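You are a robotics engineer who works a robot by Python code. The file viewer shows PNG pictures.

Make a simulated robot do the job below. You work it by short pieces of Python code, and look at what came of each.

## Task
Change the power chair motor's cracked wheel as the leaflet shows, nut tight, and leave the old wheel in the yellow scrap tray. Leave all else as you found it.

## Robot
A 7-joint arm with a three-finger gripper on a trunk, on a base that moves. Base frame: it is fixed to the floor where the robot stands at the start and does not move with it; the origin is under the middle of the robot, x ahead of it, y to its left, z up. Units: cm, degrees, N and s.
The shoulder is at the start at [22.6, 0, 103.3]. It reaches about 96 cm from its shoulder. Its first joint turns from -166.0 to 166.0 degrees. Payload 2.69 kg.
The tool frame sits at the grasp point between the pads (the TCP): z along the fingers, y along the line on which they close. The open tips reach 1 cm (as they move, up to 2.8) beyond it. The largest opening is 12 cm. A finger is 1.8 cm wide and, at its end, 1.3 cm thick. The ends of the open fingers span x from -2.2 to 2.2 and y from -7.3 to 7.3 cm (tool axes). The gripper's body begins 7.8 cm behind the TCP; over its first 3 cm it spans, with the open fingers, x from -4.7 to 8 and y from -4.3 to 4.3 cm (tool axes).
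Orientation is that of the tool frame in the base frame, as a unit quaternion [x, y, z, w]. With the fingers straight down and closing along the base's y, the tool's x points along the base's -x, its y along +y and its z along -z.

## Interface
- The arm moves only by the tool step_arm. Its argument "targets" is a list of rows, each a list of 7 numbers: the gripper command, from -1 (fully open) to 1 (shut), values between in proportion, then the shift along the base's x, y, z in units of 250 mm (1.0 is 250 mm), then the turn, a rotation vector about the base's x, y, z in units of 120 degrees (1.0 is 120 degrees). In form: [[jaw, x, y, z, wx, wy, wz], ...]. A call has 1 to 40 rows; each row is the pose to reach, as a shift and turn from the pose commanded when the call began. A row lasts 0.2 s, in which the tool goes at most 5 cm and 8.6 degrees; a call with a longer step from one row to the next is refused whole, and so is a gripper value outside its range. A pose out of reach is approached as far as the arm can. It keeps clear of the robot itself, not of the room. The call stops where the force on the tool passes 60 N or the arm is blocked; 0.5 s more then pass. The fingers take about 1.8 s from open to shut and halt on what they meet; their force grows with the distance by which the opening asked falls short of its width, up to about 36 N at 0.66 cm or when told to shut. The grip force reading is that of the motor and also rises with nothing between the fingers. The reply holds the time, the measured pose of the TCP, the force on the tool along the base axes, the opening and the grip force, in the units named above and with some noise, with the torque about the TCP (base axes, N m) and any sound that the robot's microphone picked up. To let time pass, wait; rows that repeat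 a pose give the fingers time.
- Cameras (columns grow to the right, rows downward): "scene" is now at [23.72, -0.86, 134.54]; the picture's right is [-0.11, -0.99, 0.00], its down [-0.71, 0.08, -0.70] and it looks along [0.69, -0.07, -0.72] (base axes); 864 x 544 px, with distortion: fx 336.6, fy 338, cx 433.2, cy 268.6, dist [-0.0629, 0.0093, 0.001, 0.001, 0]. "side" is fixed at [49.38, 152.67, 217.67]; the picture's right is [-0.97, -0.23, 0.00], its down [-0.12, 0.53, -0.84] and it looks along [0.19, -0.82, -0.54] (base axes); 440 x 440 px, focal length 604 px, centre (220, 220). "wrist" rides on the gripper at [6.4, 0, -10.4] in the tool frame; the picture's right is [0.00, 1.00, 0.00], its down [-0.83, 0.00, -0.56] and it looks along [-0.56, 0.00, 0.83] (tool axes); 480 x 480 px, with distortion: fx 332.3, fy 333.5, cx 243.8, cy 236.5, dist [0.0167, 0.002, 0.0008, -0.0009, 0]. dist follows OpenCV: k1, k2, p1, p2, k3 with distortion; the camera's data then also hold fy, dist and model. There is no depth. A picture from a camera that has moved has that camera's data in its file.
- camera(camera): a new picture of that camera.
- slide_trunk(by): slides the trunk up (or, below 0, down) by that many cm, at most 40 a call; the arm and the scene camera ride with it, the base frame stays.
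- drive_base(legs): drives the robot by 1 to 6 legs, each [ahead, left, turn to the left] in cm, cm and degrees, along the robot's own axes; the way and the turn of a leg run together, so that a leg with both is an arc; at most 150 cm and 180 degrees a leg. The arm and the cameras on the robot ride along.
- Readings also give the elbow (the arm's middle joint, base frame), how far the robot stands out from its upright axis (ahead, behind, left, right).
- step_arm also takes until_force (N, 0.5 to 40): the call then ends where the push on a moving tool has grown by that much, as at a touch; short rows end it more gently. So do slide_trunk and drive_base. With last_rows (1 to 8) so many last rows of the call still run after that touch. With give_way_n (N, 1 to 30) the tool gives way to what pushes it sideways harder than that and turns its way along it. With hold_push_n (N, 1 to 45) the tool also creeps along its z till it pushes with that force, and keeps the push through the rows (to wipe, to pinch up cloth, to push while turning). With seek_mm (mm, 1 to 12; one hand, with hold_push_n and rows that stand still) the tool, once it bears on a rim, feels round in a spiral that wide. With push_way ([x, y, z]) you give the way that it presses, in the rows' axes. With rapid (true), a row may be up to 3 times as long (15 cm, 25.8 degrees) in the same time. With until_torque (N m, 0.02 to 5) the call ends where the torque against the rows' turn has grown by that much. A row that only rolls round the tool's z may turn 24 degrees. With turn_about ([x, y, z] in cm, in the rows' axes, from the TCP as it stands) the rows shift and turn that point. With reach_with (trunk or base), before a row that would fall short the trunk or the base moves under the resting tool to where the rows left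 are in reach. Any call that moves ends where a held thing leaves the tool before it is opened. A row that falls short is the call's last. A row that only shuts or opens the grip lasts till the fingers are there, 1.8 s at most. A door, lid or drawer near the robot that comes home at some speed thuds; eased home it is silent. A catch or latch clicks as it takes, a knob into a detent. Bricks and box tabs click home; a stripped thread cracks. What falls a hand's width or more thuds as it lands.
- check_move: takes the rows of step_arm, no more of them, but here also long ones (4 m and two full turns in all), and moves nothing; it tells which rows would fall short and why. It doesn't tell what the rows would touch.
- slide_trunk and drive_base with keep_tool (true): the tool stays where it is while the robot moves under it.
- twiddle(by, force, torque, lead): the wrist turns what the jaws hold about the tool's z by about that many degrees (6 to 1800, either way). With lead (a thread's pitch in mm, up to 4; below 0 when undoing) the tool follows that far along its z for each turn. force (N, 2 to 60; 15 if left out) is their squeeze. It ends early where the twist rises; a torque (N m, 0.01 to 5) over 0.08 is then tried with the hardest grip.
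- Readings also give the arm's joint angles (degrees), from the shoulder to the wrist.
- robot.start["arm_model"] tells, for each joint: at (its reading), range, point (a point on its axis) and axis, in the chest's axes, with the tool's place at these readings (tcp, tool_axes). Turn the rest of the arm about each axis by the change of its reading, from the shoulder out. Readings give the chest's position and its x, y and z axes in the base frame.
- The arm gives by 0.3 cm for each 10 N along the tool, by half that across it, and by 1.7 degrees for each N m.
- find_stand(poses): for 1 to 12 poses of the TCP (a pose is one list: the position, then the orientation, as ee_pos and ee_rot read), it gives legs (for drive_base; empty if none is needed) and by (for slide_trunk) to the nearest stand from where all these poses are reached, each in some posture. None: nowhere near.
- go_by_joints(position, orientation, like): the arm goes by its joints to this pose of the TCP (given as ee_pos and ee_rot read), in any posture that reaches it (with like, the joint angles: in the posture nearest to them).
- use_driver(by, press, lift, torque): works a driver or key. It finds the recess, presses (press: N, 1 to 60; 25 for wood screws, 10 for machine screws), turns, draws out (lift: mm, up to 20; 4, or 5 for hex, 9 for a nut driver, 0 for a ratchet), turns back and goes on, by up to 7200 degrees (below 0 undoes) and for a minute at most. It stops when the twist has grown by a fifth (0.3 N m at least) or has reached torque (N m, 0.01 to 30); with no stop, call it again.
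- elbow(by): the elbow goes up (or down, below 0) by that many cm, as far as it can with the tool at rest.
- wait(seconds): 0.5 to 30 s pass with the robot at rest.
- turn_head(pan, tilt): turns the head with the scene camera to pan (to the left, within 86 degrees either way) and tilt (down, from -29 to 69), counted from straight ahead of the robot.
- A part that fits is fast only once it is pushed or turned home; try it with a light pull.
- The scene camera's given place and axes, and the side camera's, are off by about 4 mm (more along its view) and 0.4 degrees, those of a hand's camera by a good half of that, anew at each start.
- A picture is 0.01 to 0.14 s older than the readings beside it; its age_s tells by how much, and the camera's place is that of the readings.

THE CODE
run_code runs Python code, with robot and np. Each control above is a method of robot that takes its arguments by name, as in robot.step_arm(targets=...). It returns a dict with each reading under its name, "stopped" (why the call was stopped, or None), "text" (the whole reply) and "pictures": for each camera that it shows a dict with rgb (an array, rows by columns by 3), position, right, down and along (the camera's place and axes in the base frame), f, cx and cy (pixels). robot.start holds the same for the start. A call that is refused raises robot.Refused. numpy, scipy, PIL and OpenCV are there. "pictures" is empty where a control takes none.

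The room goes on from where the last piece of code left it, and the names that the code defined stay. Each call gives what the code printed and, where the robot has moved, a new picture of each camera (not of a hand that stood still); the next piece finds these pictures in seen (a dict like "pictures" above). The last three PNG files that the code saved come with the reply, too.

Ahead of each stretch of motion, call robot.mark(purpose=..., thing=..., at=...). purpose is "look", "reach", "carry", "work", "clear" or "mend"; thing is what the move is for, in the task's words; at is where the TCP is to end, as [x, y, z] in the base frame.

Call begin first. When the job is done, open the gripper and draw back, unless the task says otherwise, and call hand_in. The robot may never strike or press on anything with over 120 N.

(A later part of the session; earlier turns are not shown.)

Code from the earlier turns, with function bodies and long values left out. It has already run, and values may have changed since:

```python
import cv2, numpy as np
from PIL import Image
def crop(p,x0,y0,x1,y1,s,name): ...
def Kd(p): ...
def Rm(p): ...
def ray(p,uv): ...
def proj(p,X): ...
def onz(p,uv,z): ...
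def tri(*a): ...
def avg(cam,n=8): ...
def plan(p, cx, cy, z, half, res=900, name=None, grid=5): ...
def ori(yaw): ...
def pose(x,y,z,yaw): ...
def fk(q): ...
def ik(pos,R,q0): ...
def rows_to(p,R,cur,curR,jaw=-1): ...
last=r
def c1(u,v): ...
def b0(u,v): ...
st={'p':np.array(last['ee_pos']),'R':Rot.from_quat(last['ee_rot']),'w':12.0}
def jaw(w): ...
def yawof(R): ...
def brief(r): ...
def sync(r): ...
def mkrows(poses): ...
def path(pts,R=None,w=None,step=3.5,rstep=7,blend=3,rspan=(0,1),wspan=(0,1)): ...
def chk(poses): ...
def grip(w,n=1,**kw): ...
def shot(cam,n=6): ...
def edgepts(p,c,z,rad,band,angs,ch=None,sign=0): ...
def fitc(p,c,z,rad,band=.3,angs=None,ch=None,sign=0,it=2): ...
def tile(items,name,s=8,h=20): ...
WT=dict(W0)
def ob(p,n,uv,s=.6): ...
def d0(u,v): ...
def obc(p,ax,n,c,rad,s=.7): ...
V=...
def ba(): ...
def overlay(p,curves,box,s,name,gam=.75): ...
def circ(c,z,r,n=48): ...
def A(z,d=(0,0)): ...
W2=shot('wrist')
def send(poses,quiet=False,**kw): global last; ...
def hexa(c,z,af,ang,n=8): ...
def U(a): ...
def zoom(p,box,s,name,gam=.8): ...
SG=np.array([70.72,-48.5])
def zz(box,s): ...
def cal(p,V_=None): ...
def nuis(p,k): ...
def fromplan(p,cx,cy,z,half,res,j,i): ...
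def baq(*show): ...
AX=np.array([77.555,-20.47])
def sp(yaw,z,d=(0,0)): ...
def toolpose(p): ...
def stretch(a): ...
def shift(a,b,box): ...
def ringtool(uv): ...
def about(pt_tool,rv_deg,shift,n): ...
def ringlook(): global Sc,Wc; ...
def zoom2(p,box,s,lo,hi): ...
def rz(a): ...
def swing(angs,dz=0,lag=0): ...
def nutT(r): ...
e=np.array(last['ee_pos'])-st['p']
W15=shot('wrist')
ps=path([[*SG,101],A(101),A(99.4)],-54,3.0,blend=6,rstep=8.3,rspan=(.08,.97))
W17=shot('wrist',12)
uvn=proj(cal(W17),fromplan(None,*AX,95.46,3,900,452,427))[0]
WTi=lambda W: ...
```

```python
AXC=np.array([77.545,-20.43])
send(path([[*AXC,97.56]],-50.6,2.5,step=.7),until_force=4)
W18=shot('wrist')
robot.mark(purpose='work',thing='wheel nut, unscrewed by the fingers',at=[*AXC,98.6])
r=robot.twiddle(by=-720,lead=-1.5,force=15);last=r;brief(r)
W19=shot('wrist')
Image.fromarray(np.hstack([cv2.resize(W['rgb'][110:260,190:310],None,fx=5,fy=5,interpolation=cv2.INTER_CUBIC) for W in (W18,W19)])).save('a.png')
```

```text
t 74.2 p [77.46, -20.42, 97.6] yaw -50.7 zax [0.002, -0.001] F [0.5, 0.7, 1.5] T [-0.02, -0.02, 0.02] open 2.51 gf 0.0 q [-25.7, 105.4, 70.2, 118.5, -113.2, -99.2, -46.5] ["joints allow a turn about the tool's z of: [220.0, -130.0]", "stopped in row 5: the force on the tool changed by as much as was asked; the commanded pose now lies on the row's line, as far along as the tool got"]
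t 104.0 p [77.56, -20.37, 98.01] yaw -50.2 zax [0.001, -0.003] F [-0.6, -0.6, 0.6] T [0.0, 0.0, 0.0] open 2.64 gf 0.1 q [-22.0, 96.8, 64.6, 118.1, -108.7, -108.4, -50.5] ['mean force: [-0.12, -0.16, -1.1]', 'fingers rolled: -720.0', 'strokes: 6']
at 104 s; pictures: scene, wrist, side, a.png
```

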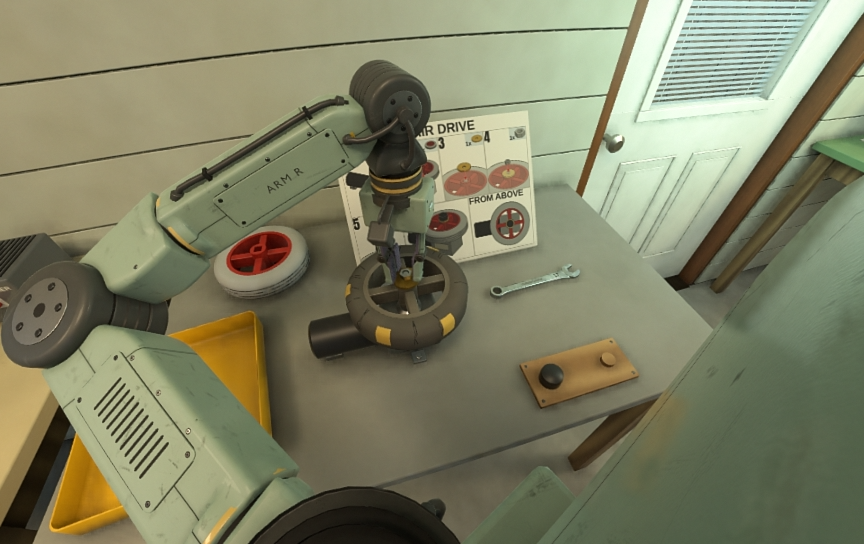

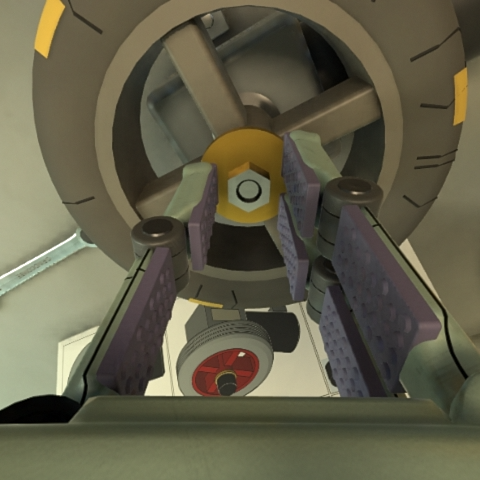

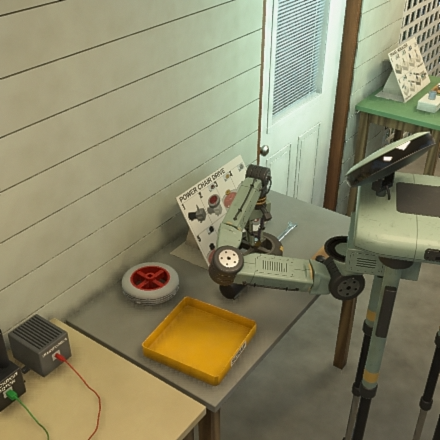

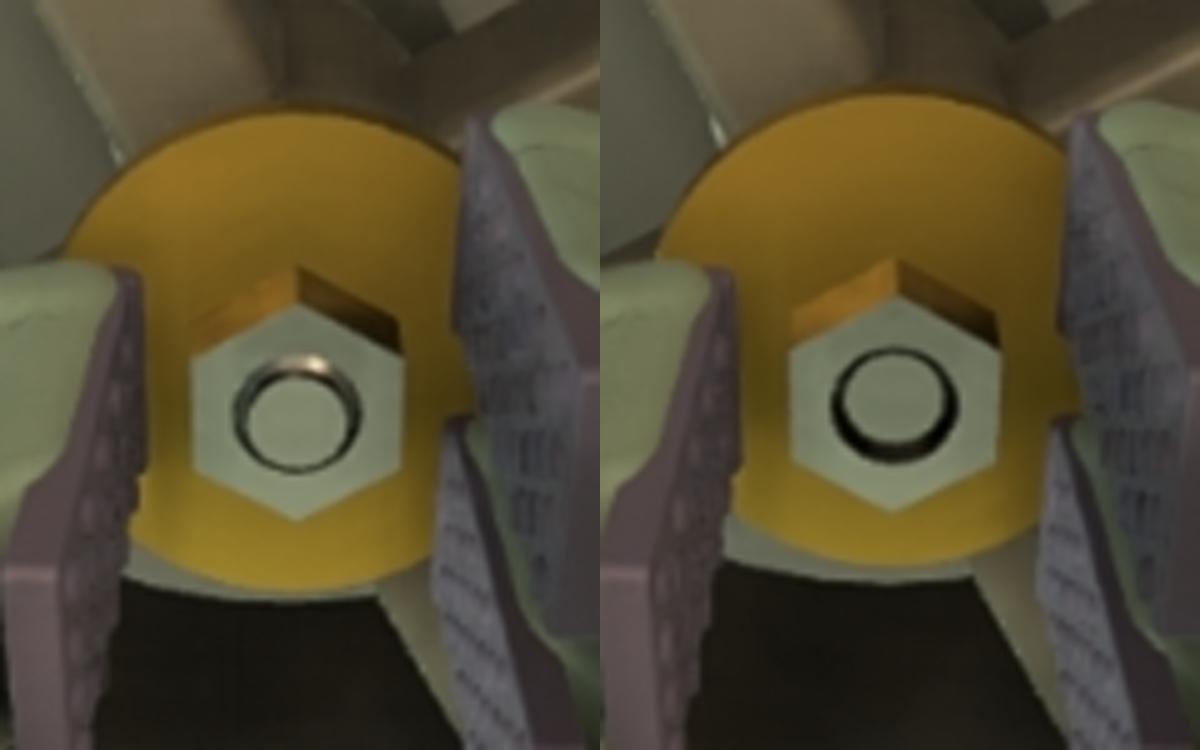

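```python
r=robot.twiddle(by=-1800,lead=-1.5,force=15);last=r;brief(r)
W20=shot('wrist');S10=shot('scene')
Image.fromarray(np.hstack([cv2.resize(W['rgb'][110:260,190:310],None,fx=5,fy=5,interpolation=cv2.INTER_CUBIC) for W in (W19,W20)])).save('a.png')
zoom(S10,(375,240,440,305),14,'b.png')
```

```text
t 135.5 p [77.6, -20.29, 98.84] yaw 61.2 zax [0.001, -0.002] F [0.1, -0.2, 0.3] T [-0.02, -0.01, -0.01] open 1.71 gf 36.1 q [-26.7, 109.2, 70.3, 117.2, -116.1, -97.6, -156.6] ['fingers rolled: -830.0', 'strokes: 6', 'stopped: it has come off its thread and is still held']
at 136 s; pictures: scene, wrist, side, a.png, b.png
```

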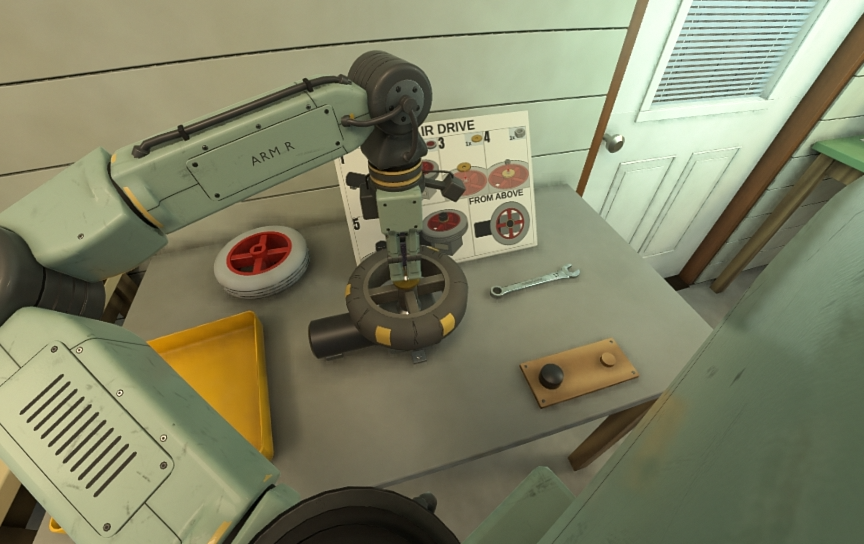

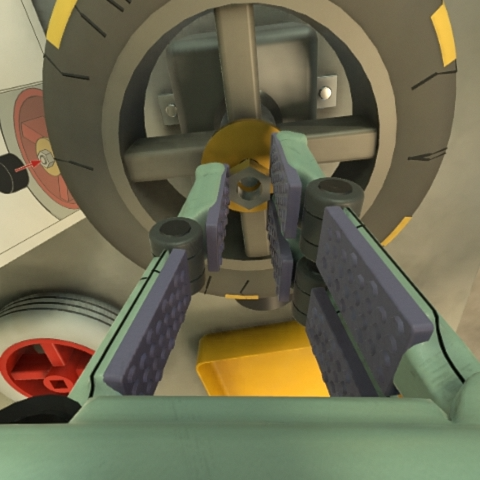

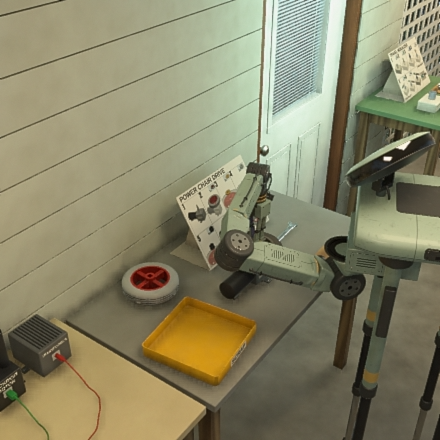

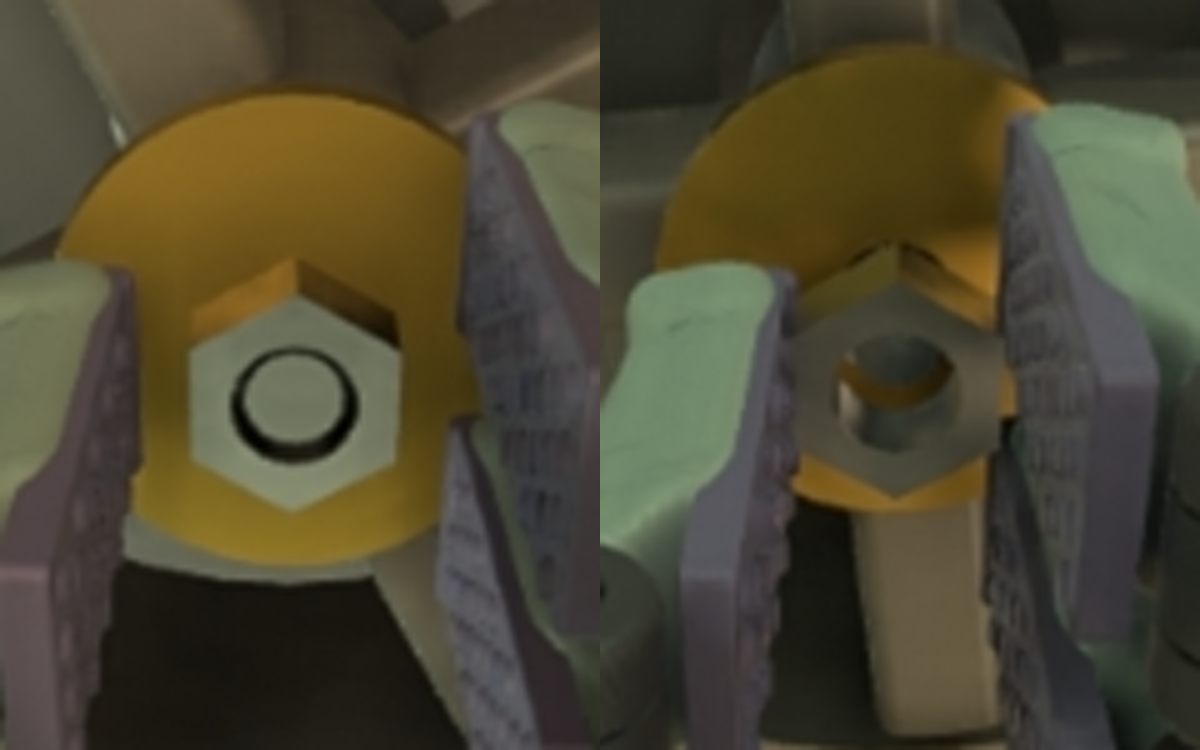

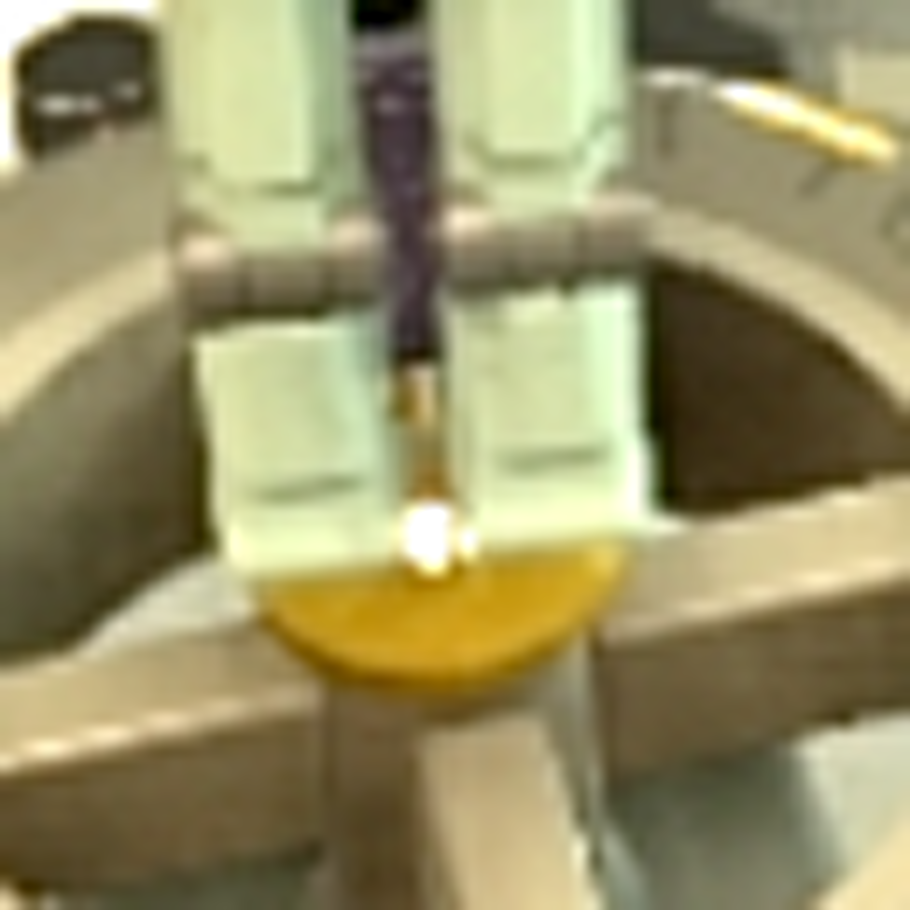

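```python
sync(last);st['R']=ori(yawof(st['R']));st['w']=0.
NUTP=np.array([52.6,-37.9])
ps=path([st['p']+[0,0,3],[NUTP[0]+3,NUTP[1]+2,99],[*NUTP,91],[*NUTP,84.6]],-105,blend=4,rstep=8.3,rspan=(.04,.9));chk(ps)
robot.mark(purpose='carry',thing='wheel nut, to the wooden board',at=[*NUTP,83.6])
send(ps)
r=send(path([[*NUTP,83.1]],step=.13),until_force=3)
W21=shot('wrist');S11=shot('scene',12)
crop(W21,150,60,350,340,4,'a.png');zoom(S11,(380,250,435,305),16,'b.png')
```

```text
26 every row is in reach
t 141.1 p [52.69, -38.03, 84.57] yaw -105.0 zax [-0.004, -0.001] F [-0.1, 0.1, -0.6] T [0.02, -0.03, -0.01] open 1.71 gf 36.0 q [20.8, 93.6, 84.3, 120.4, -96.1, -92.9, -36.5] ["joints allow a turn about the tool's z of: [200.0, -140.0]"]
t 143.6 p [52.59, -37.96, 83.66] yaw -105.0 zax [-0.004, -0.001] F [-0.1, -0.3, 0.3] T [0.03, 0.01, -0.04] open 1.71 gf 36.3 q [20.8, 92.9, 85.6, 120.7, -94.9, -92.1, -36.6] ["joints allow a turn about the tool's z of: [200.0, -140.0]", "stopped in row 10: the force on the tool changed by as much as was asked; the commanded pose now lies on the row's line, as far along as the tool got"]
at 144 s; pictures: scene, wrist, side, a.png, b.png
```

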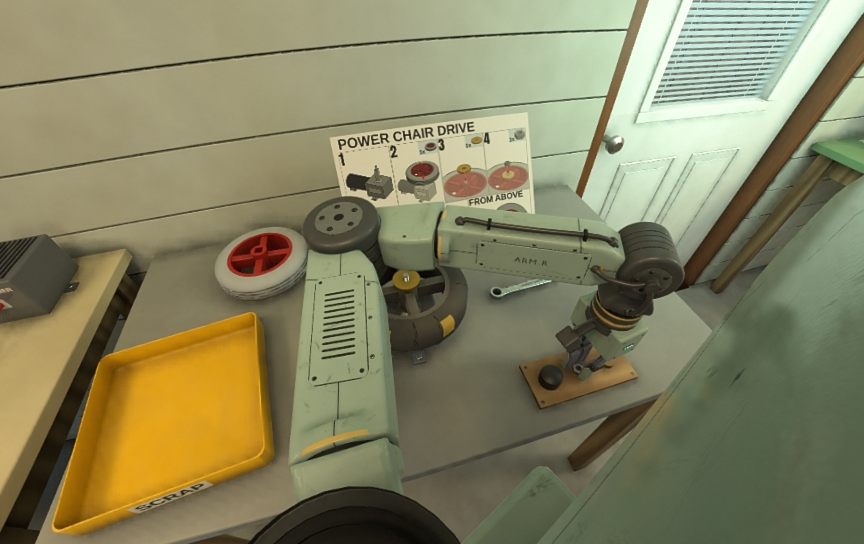

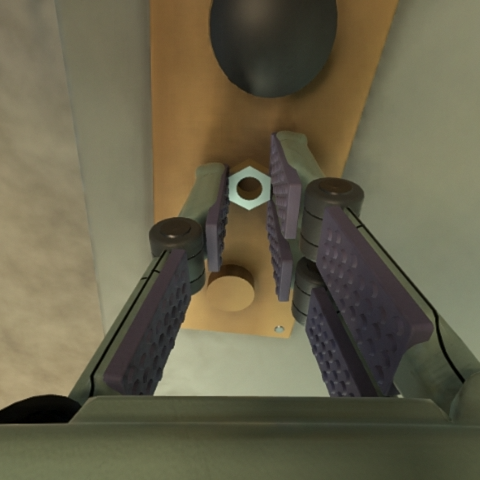

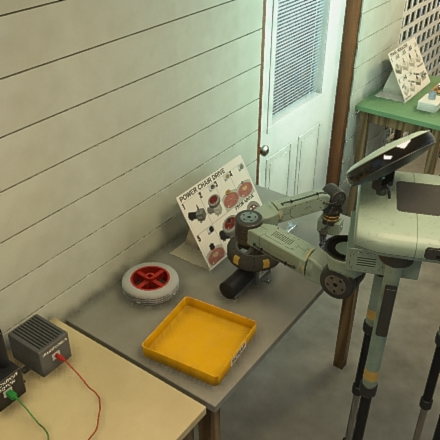

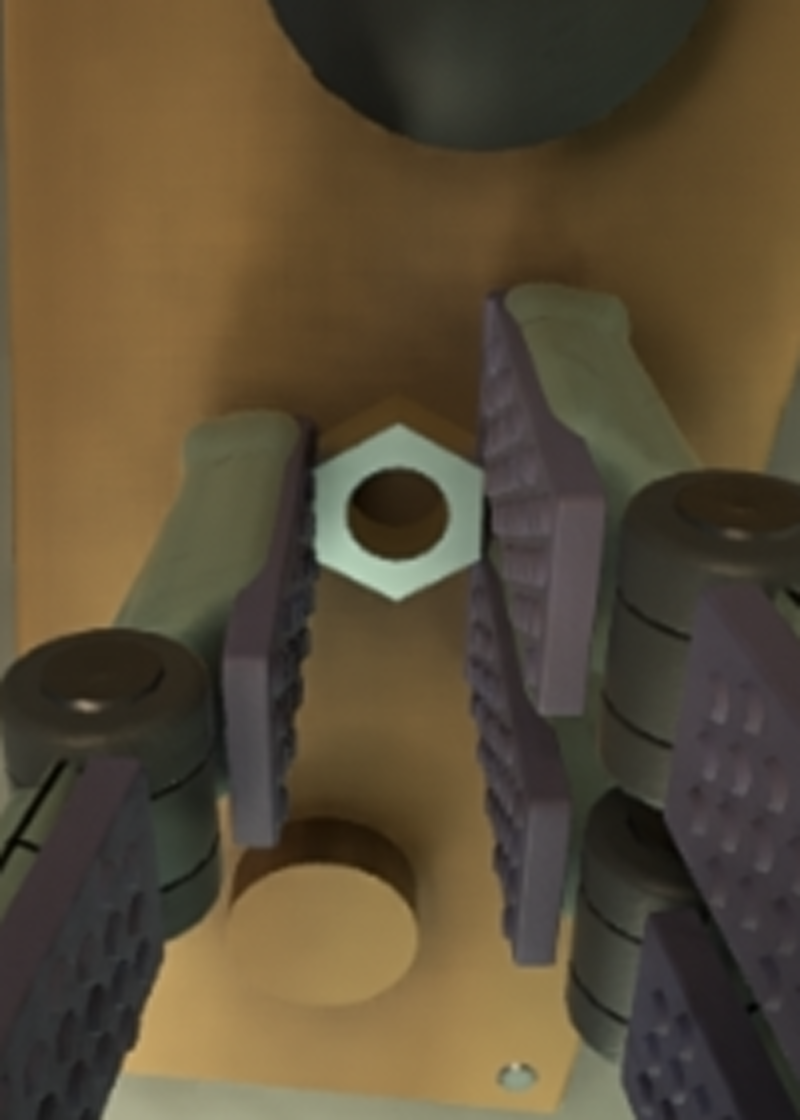

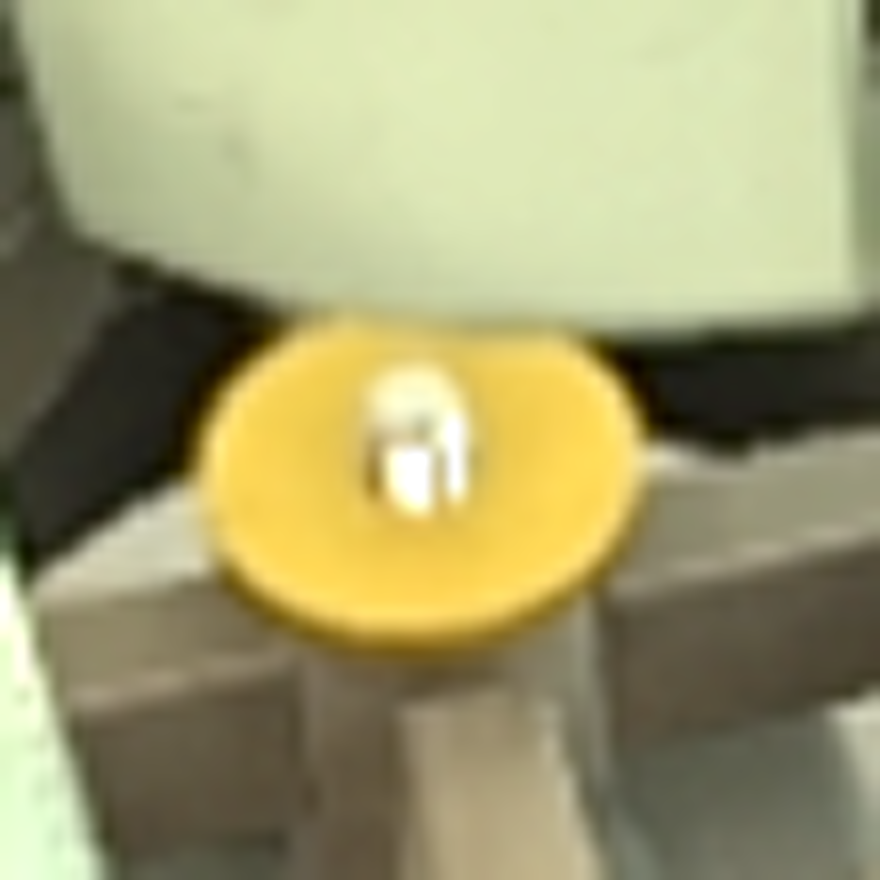

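```python
NUTPOSE=(st['p'].copy(),st['R'])
robot.mark(purpose='clear',thing='wheel nut',at=list(st['p']))
grip(2.9)
W22=shot('wrist')
AXC=np.array([77.55,-20.46])
ps=path([[*NUTP,91],[NUTP[0]+5,NUTP[1]+3.5,100.5],[*AXC,100.8],[*AXC,98.4]],-67,5.8,blend=4,rspan=(.12,.9),wspan=(.12,.7));chk(ps)
robot.mark(purpose='reach',thing='washer',at=[*AXC,96.6])
send(ps)
W23=shot('wrist',10)
z=(last['ee_pos'][2]+toolpose(W23)[0][2]+98.4)/3
fitc(WTi(W23),(0,0),z-93.29,6.2,.3,sign=1)
fitc(WTi(W23),(0,0),z-94.62,2.2,.2,ch=(1,.5,-1),sign=-1)
crop(W23,180,100,320,240,6,'a.png');crop(W22,180,100,320,240,5,'b.png')
```

```text
t 144.4 p [52.6, -37.96, 83.66] yaw -105.0 zax [-0.004, -0.001] F [-0.1, 0.2, -0.1] T [0.01, -0.04, -0.03] open 2.91 gf 0.1 q [20.8, 92.9, 85.6, 120.7, -94.9, -92.1, -36.6] ['mean force: [0.13, -0.08, 0.33]', "joints allow a turn about the tool's z of: [200.0, -140.0]"]
15 every row is in reach
t 147.8 p [77.58, -20.48, 98.28] yaw -67.0 zax [-0.002, 0.001] F [-0.6, -0.9, 0.2] T [0.02, 0.05, 0.03] open 5.78 gf 0.0 q [-25.1, 105.2, 69.5, 117.8, -113.4, -100.3, -30.5] ["joints allow a turn about the tool's z of: [200.0, -150.0]"]
circle [0.095, 0.115, 6.204] z 5.035945706802664 n 81 med 0.007
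circle [0.124, 0.115, 2.188] z 3.705945706802666 n 90 med 0.006
at 148 s; pictures: scene, wrist, side, a.png, b.png
```

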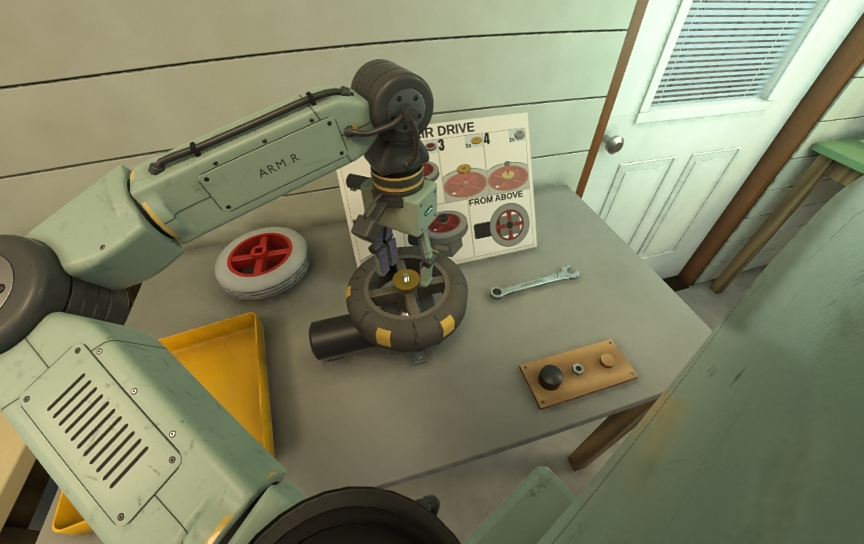

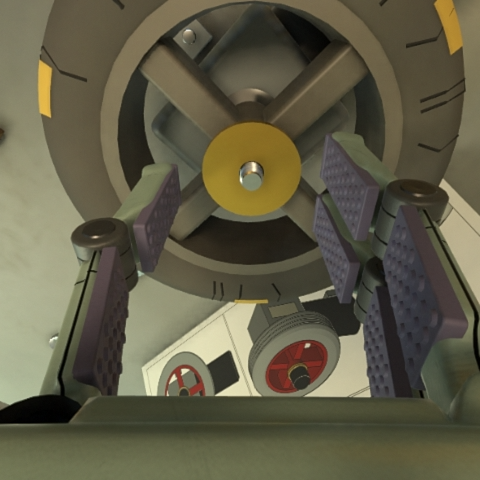

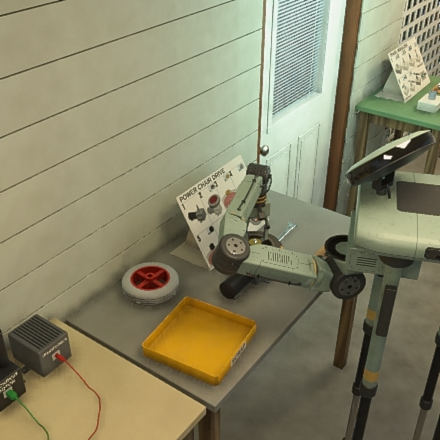

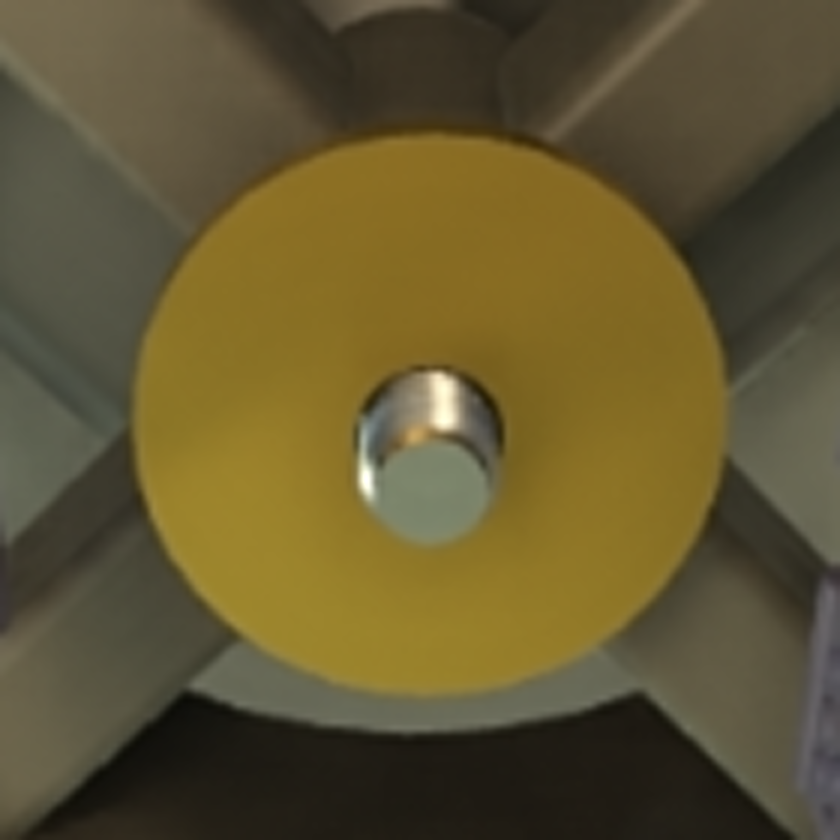

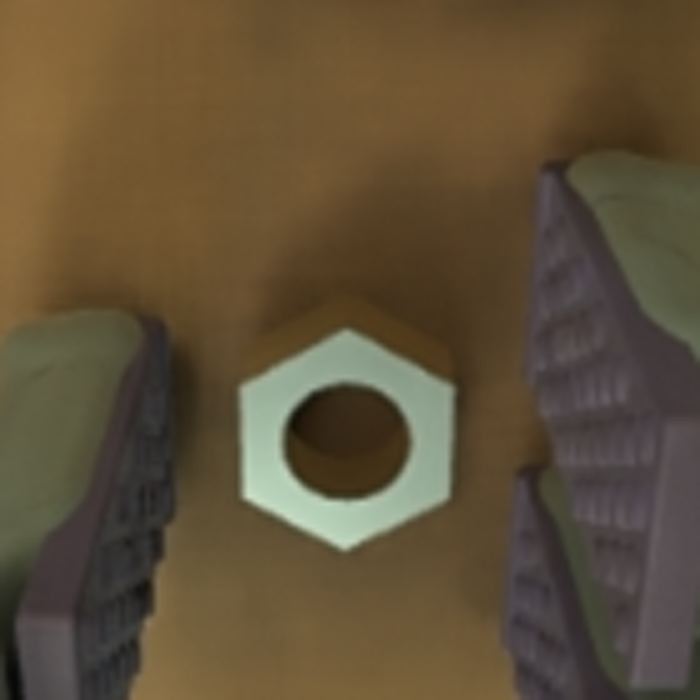

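```python
def tcpz(W): return (W['ee'][2]+toolpose(W)[0][2])/2
d=st['R'].apply([.08,.09,0]);p=np.r_[st['p'][:2]+d[:2],96.65]
send(path([p],w=5.3,step=.8))
W24=shot('wrist',6);z=tcpz(W24)
c,_=fitc(WTi(W24),(0,0),z-93.29,6.2,.3,sign=1)
if np.hypot(*c[:2])<.15:
    grip(3.7)
    W25=shot('wrist',10);z=tcpz(W25)
    fitc(WTi(W25),(0,0),z-93.29,6.2,.3,sign=1)
    fitc(WTi(W25),(0,0),z-94.62,2.2,.2,np.r_[np.arange(-60,50,3),np.arange(130,240,3)],ch=(1,.5,-1),sign=-1)
    crop(W25,180,120,320,260,6,'a.png')
```

```text
t 149.3 p [77.51, -20.39, 96.59] yaw -67.0 zax [-0.001, 0.003] F [0.1, -0.5, -0.1] T [0.0, 0.0, -0.05] open 5.3 gf 0.0 q [-25.4, 103.8, 71.0, 119.2, -111.5, -99.3, -30.8] ["joints allow a turn about the tool's z of: [200.0, -150.0]"]
circle [-0.001, -0.029, 6.185] z 3.3379925857376094 n 82 med 0.008
t 150.4 p [77.51, -20.4, 96.57] yaw -67.0 zax [-0.001, 0.003] F [0.9, 0.2, 0.5] T [-0.01, 0.0, 0.01] open 4.23 gf 21.3 q [-25.4, 103.8, 71.0, 119.2, -111.5, -99.3, -30.8] ['mean force: [0.17, 0.01, 0.09]', "joints allow a turn about the tool's z of: [200.0, -150.0]"]
circle [-0.008, -0.015, 6.206] z 3.3227503482303433 n 83 med 0.009
circle [0.018, -0.007, 2.193] z 1.992750348230345 n 74 med 0.005
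at 150 s; pictures: scene, wrist, side, a.png
```

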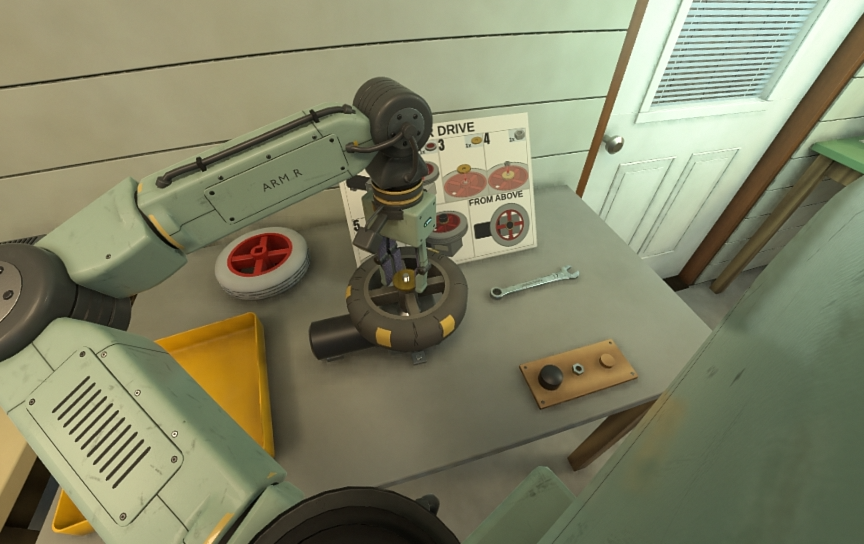

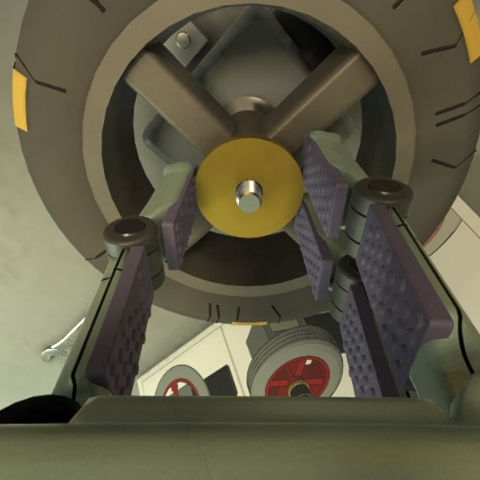

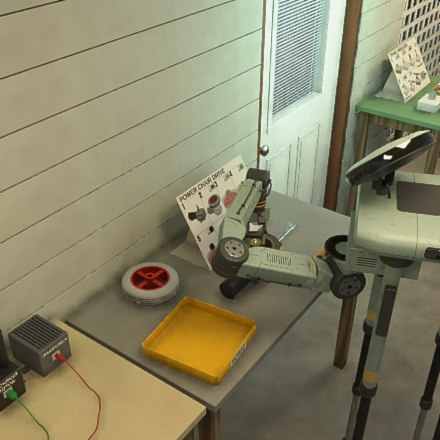

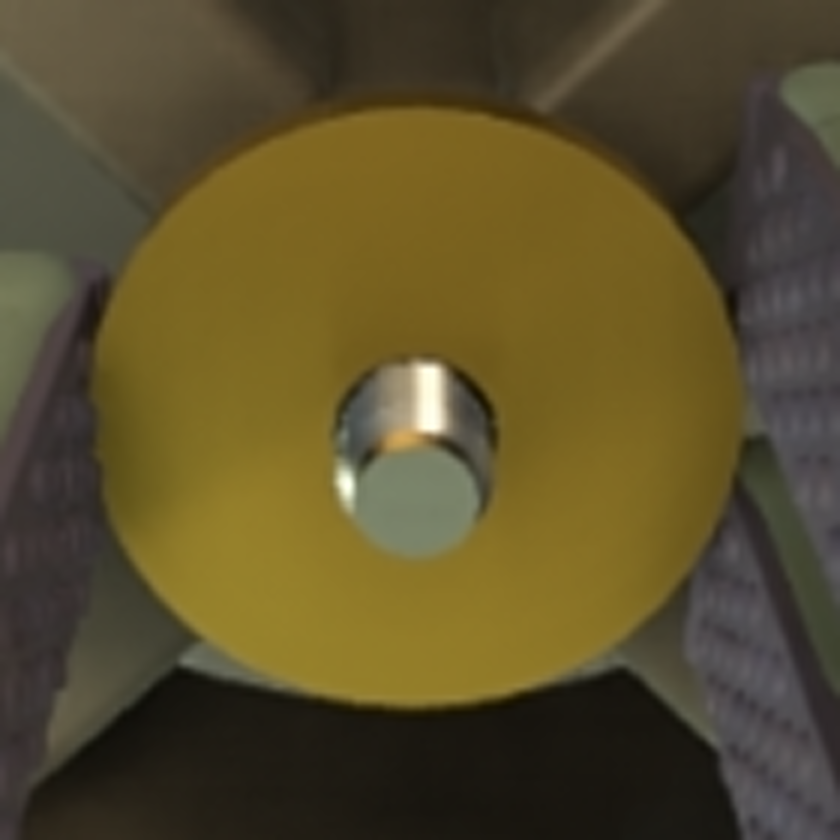

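```python
BOSS=onz(cal(W21),zz((150,60),4)(323.5,934),81.53)[:2];print(BOSS,V['boss'])
BOSS=(BOSS+V['boss'][:2])/2
WASH_ON=(st['p'].copy(),st['R'])
robot.mark(purpose='carry',thing='washer, to the boss on the board',at=[*BOSS,84.0])
r=send(path([st['p']+[0,0,2.4]],step=.5),until_force=5)
W26=shot('wrist');crop(W26,180,100,320,260,5,'a.png')
if not r['stopped']:
    ps=path([st['p']+[0,0,1.5],[BOSS[0]+3,BOSS[1]+2.5,99],[*BOSS,91],[*BOSS,84.9]],-105,blend=4,rspan=(.04,.9))
    send(ps)
    r=send(path([[*BOSS,83.6]],step=.13),until_force=2.5)
    W27=shot('wrist');S12=shot('scene',12)
    crop(W27,150,40,350,300,4,'b.png');zoom(S12,(380,250,435,305),14,'c.png')
```

```text
[ 50.41 -43.36] [ 50.41 -43.27  81.53]
t 152.2 p [77.57, -20.48, 99.06] yaw -67.0 zax [-0.001, 0.003] F [0.0, -0.2, -0.8] T [-0.02, 0.01, 0.01] open 4.23 gf 20.7 q [-25.0, 105.2, 68.4, 117.2, -113.8, -101.4, -30.5] ["joints allow a turn about the tool's z of: [200.0, -150.0]"]
t 155.8 p [50.49, -43.32, 84.82] yaw -104.8 zax [-0.001, 0.002] F [-0.2, -0.2, -0.6] T [0.03, -0.02, 0.01] open 4.23 gf 20.9 q [29.4, 100.2, 89.7, 110.3, -99.8, -86.8, -34.6] ["joints allow a turn about the tool's z of: [200.0, -140.0]"]
t 158.6 p [50.44, -43.36, 84.07] yaw -104.8 zax [-0.001, 0.002] F [0.2, 0.5, -0.7] T [-0.02, 0.04, -0.01] open 4.23 gf 20.6 q [29.5, 99.4, 90.4, 110.3, -98.9, -86.4, -34.6] ["joints allow a turn about the tool's z of: [200.0, -140.0]", "stopped in row 11: the force on the tool changed by as much as was asked; the commanded pose now lies on the row's line, as far along as the tool got"]
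at 159 s; pictures: scene, wrist, side, a.png, b.png, c.png
```

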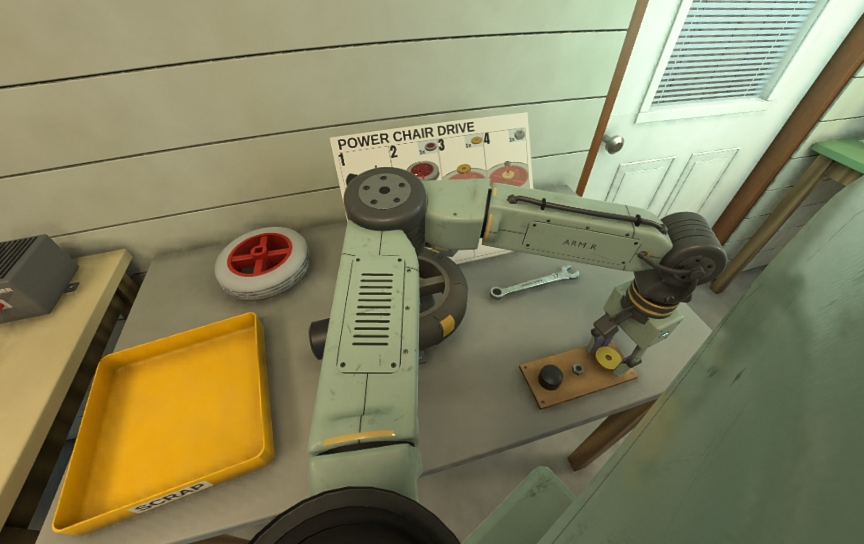

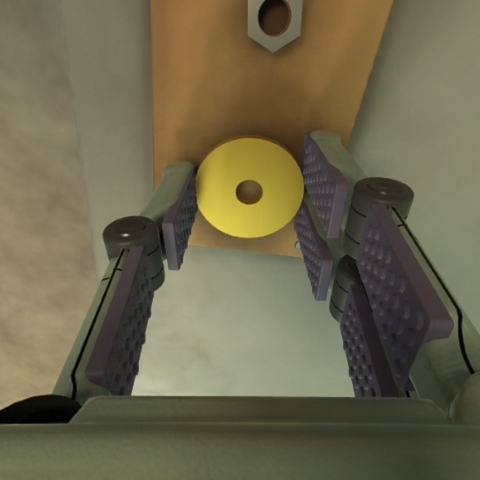

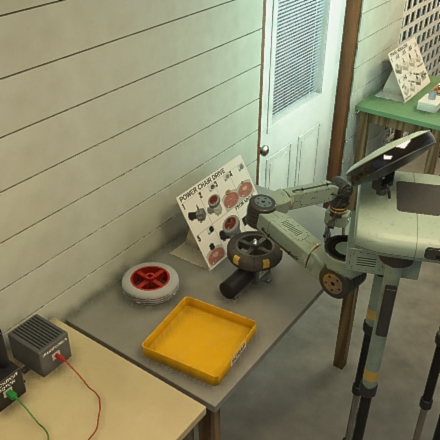

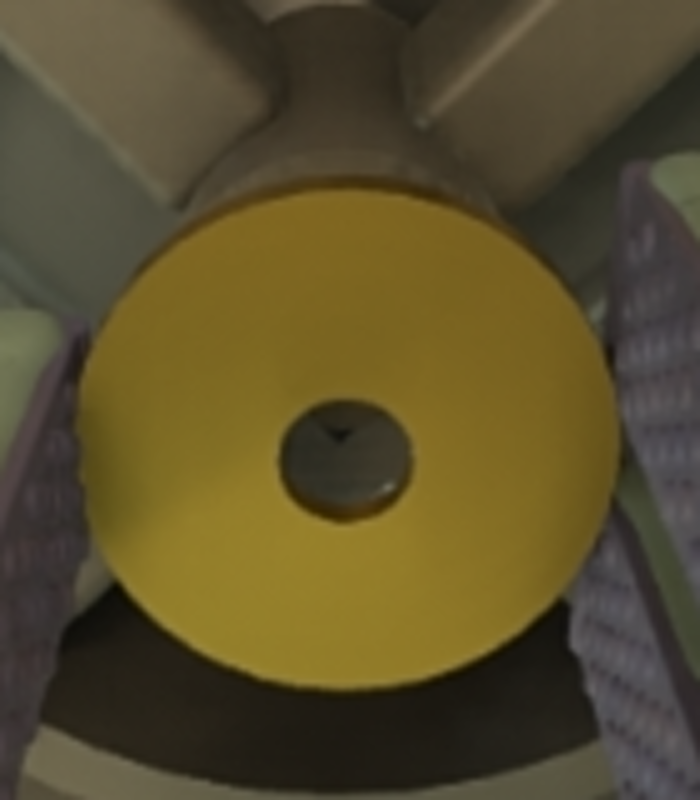

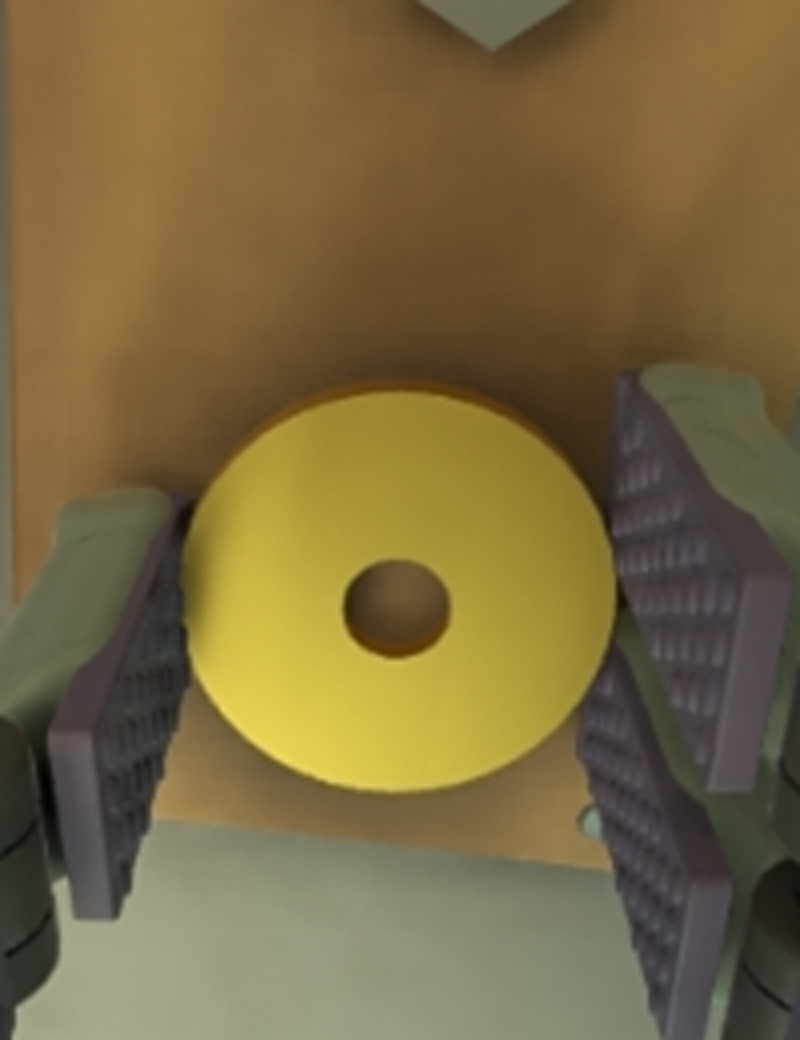

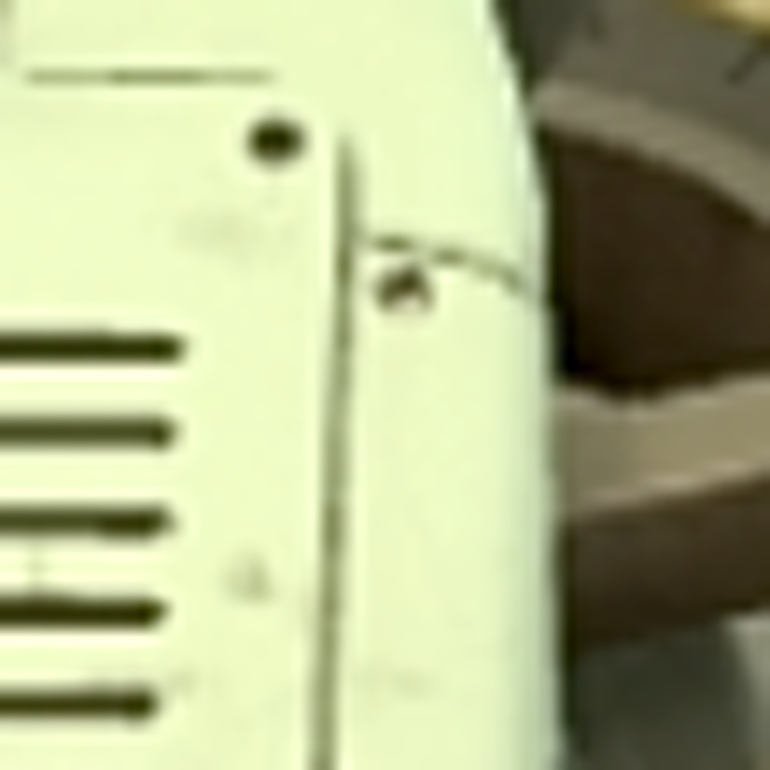

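```python
WASHPOSE=(st['p'].copy(),st['R'])
robot.mark(purpose='clear',thing='washer',at=list(st['p']))
grip(5.6)
W28=shot('wrist')
AXC=np.array([77.57,-20.40])
ps=path([[*BOSS,91],[BOSS[0]+5,BOSS[1]+4,100.5],[*AXC,100.8],[*AXC,98.6]],-67,4.8,blend=4,rspan=(.12,.9),wspan=(.2,.7));chk(ps)
robot.mark(purpose='reach',thing='old wheel, by its hub',at=[*AXC,95.6])
send(ps)
W29=shot('wrist',10);S13=shot('scene',12);z=tcpz(W29)
fitc(WTi(W29),(0,0),z-93.29,6.2,.3,sign=1)
crop(W29,180,90,320,230,6,'a.png');zoom(S13,(375,250,440,315),14,'b.png');plan(cal(W29),*AX,94.1,3,900,'c.png',1)
```

```text
t 159.1 p [50.43, -43.36, 84.07] yaw -104.8 zax [-0.001, 0.002] F [-0.4, 0.5, 0.4] T [0.02, 0.0, 0.0] open 5.67 gf 0.0 q [29.5, 99.4, 90.4, 110.3, -98.9, -86.4, -34.6] ['mean force: [0.15, -0.42, 0.02]', "joints allow a turn about the tool's z of: [200.0, -140.0]"]
16 every row is in reach
t 162.7 p [77.57, -20.43, 98.65] yaw -67.2 zax [-0.001, -0.002] F [0.5, 0.0, 0.9] T [0.01, 0.01, 0.03] open 4.76 gf 0.0 q [-24.9, 104.3, 68.6, 117.4, -113.1, -101.5, -30.4] ["joints allow a turn about the tool's z of: [200.0, -150.0]"]
circle [0.059, -0.058, 6.196] z 5.310885281721781 n 79 med 0.009
at 163 s; pictures: scene, wrist, side, a.png, b.png, c.png
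```

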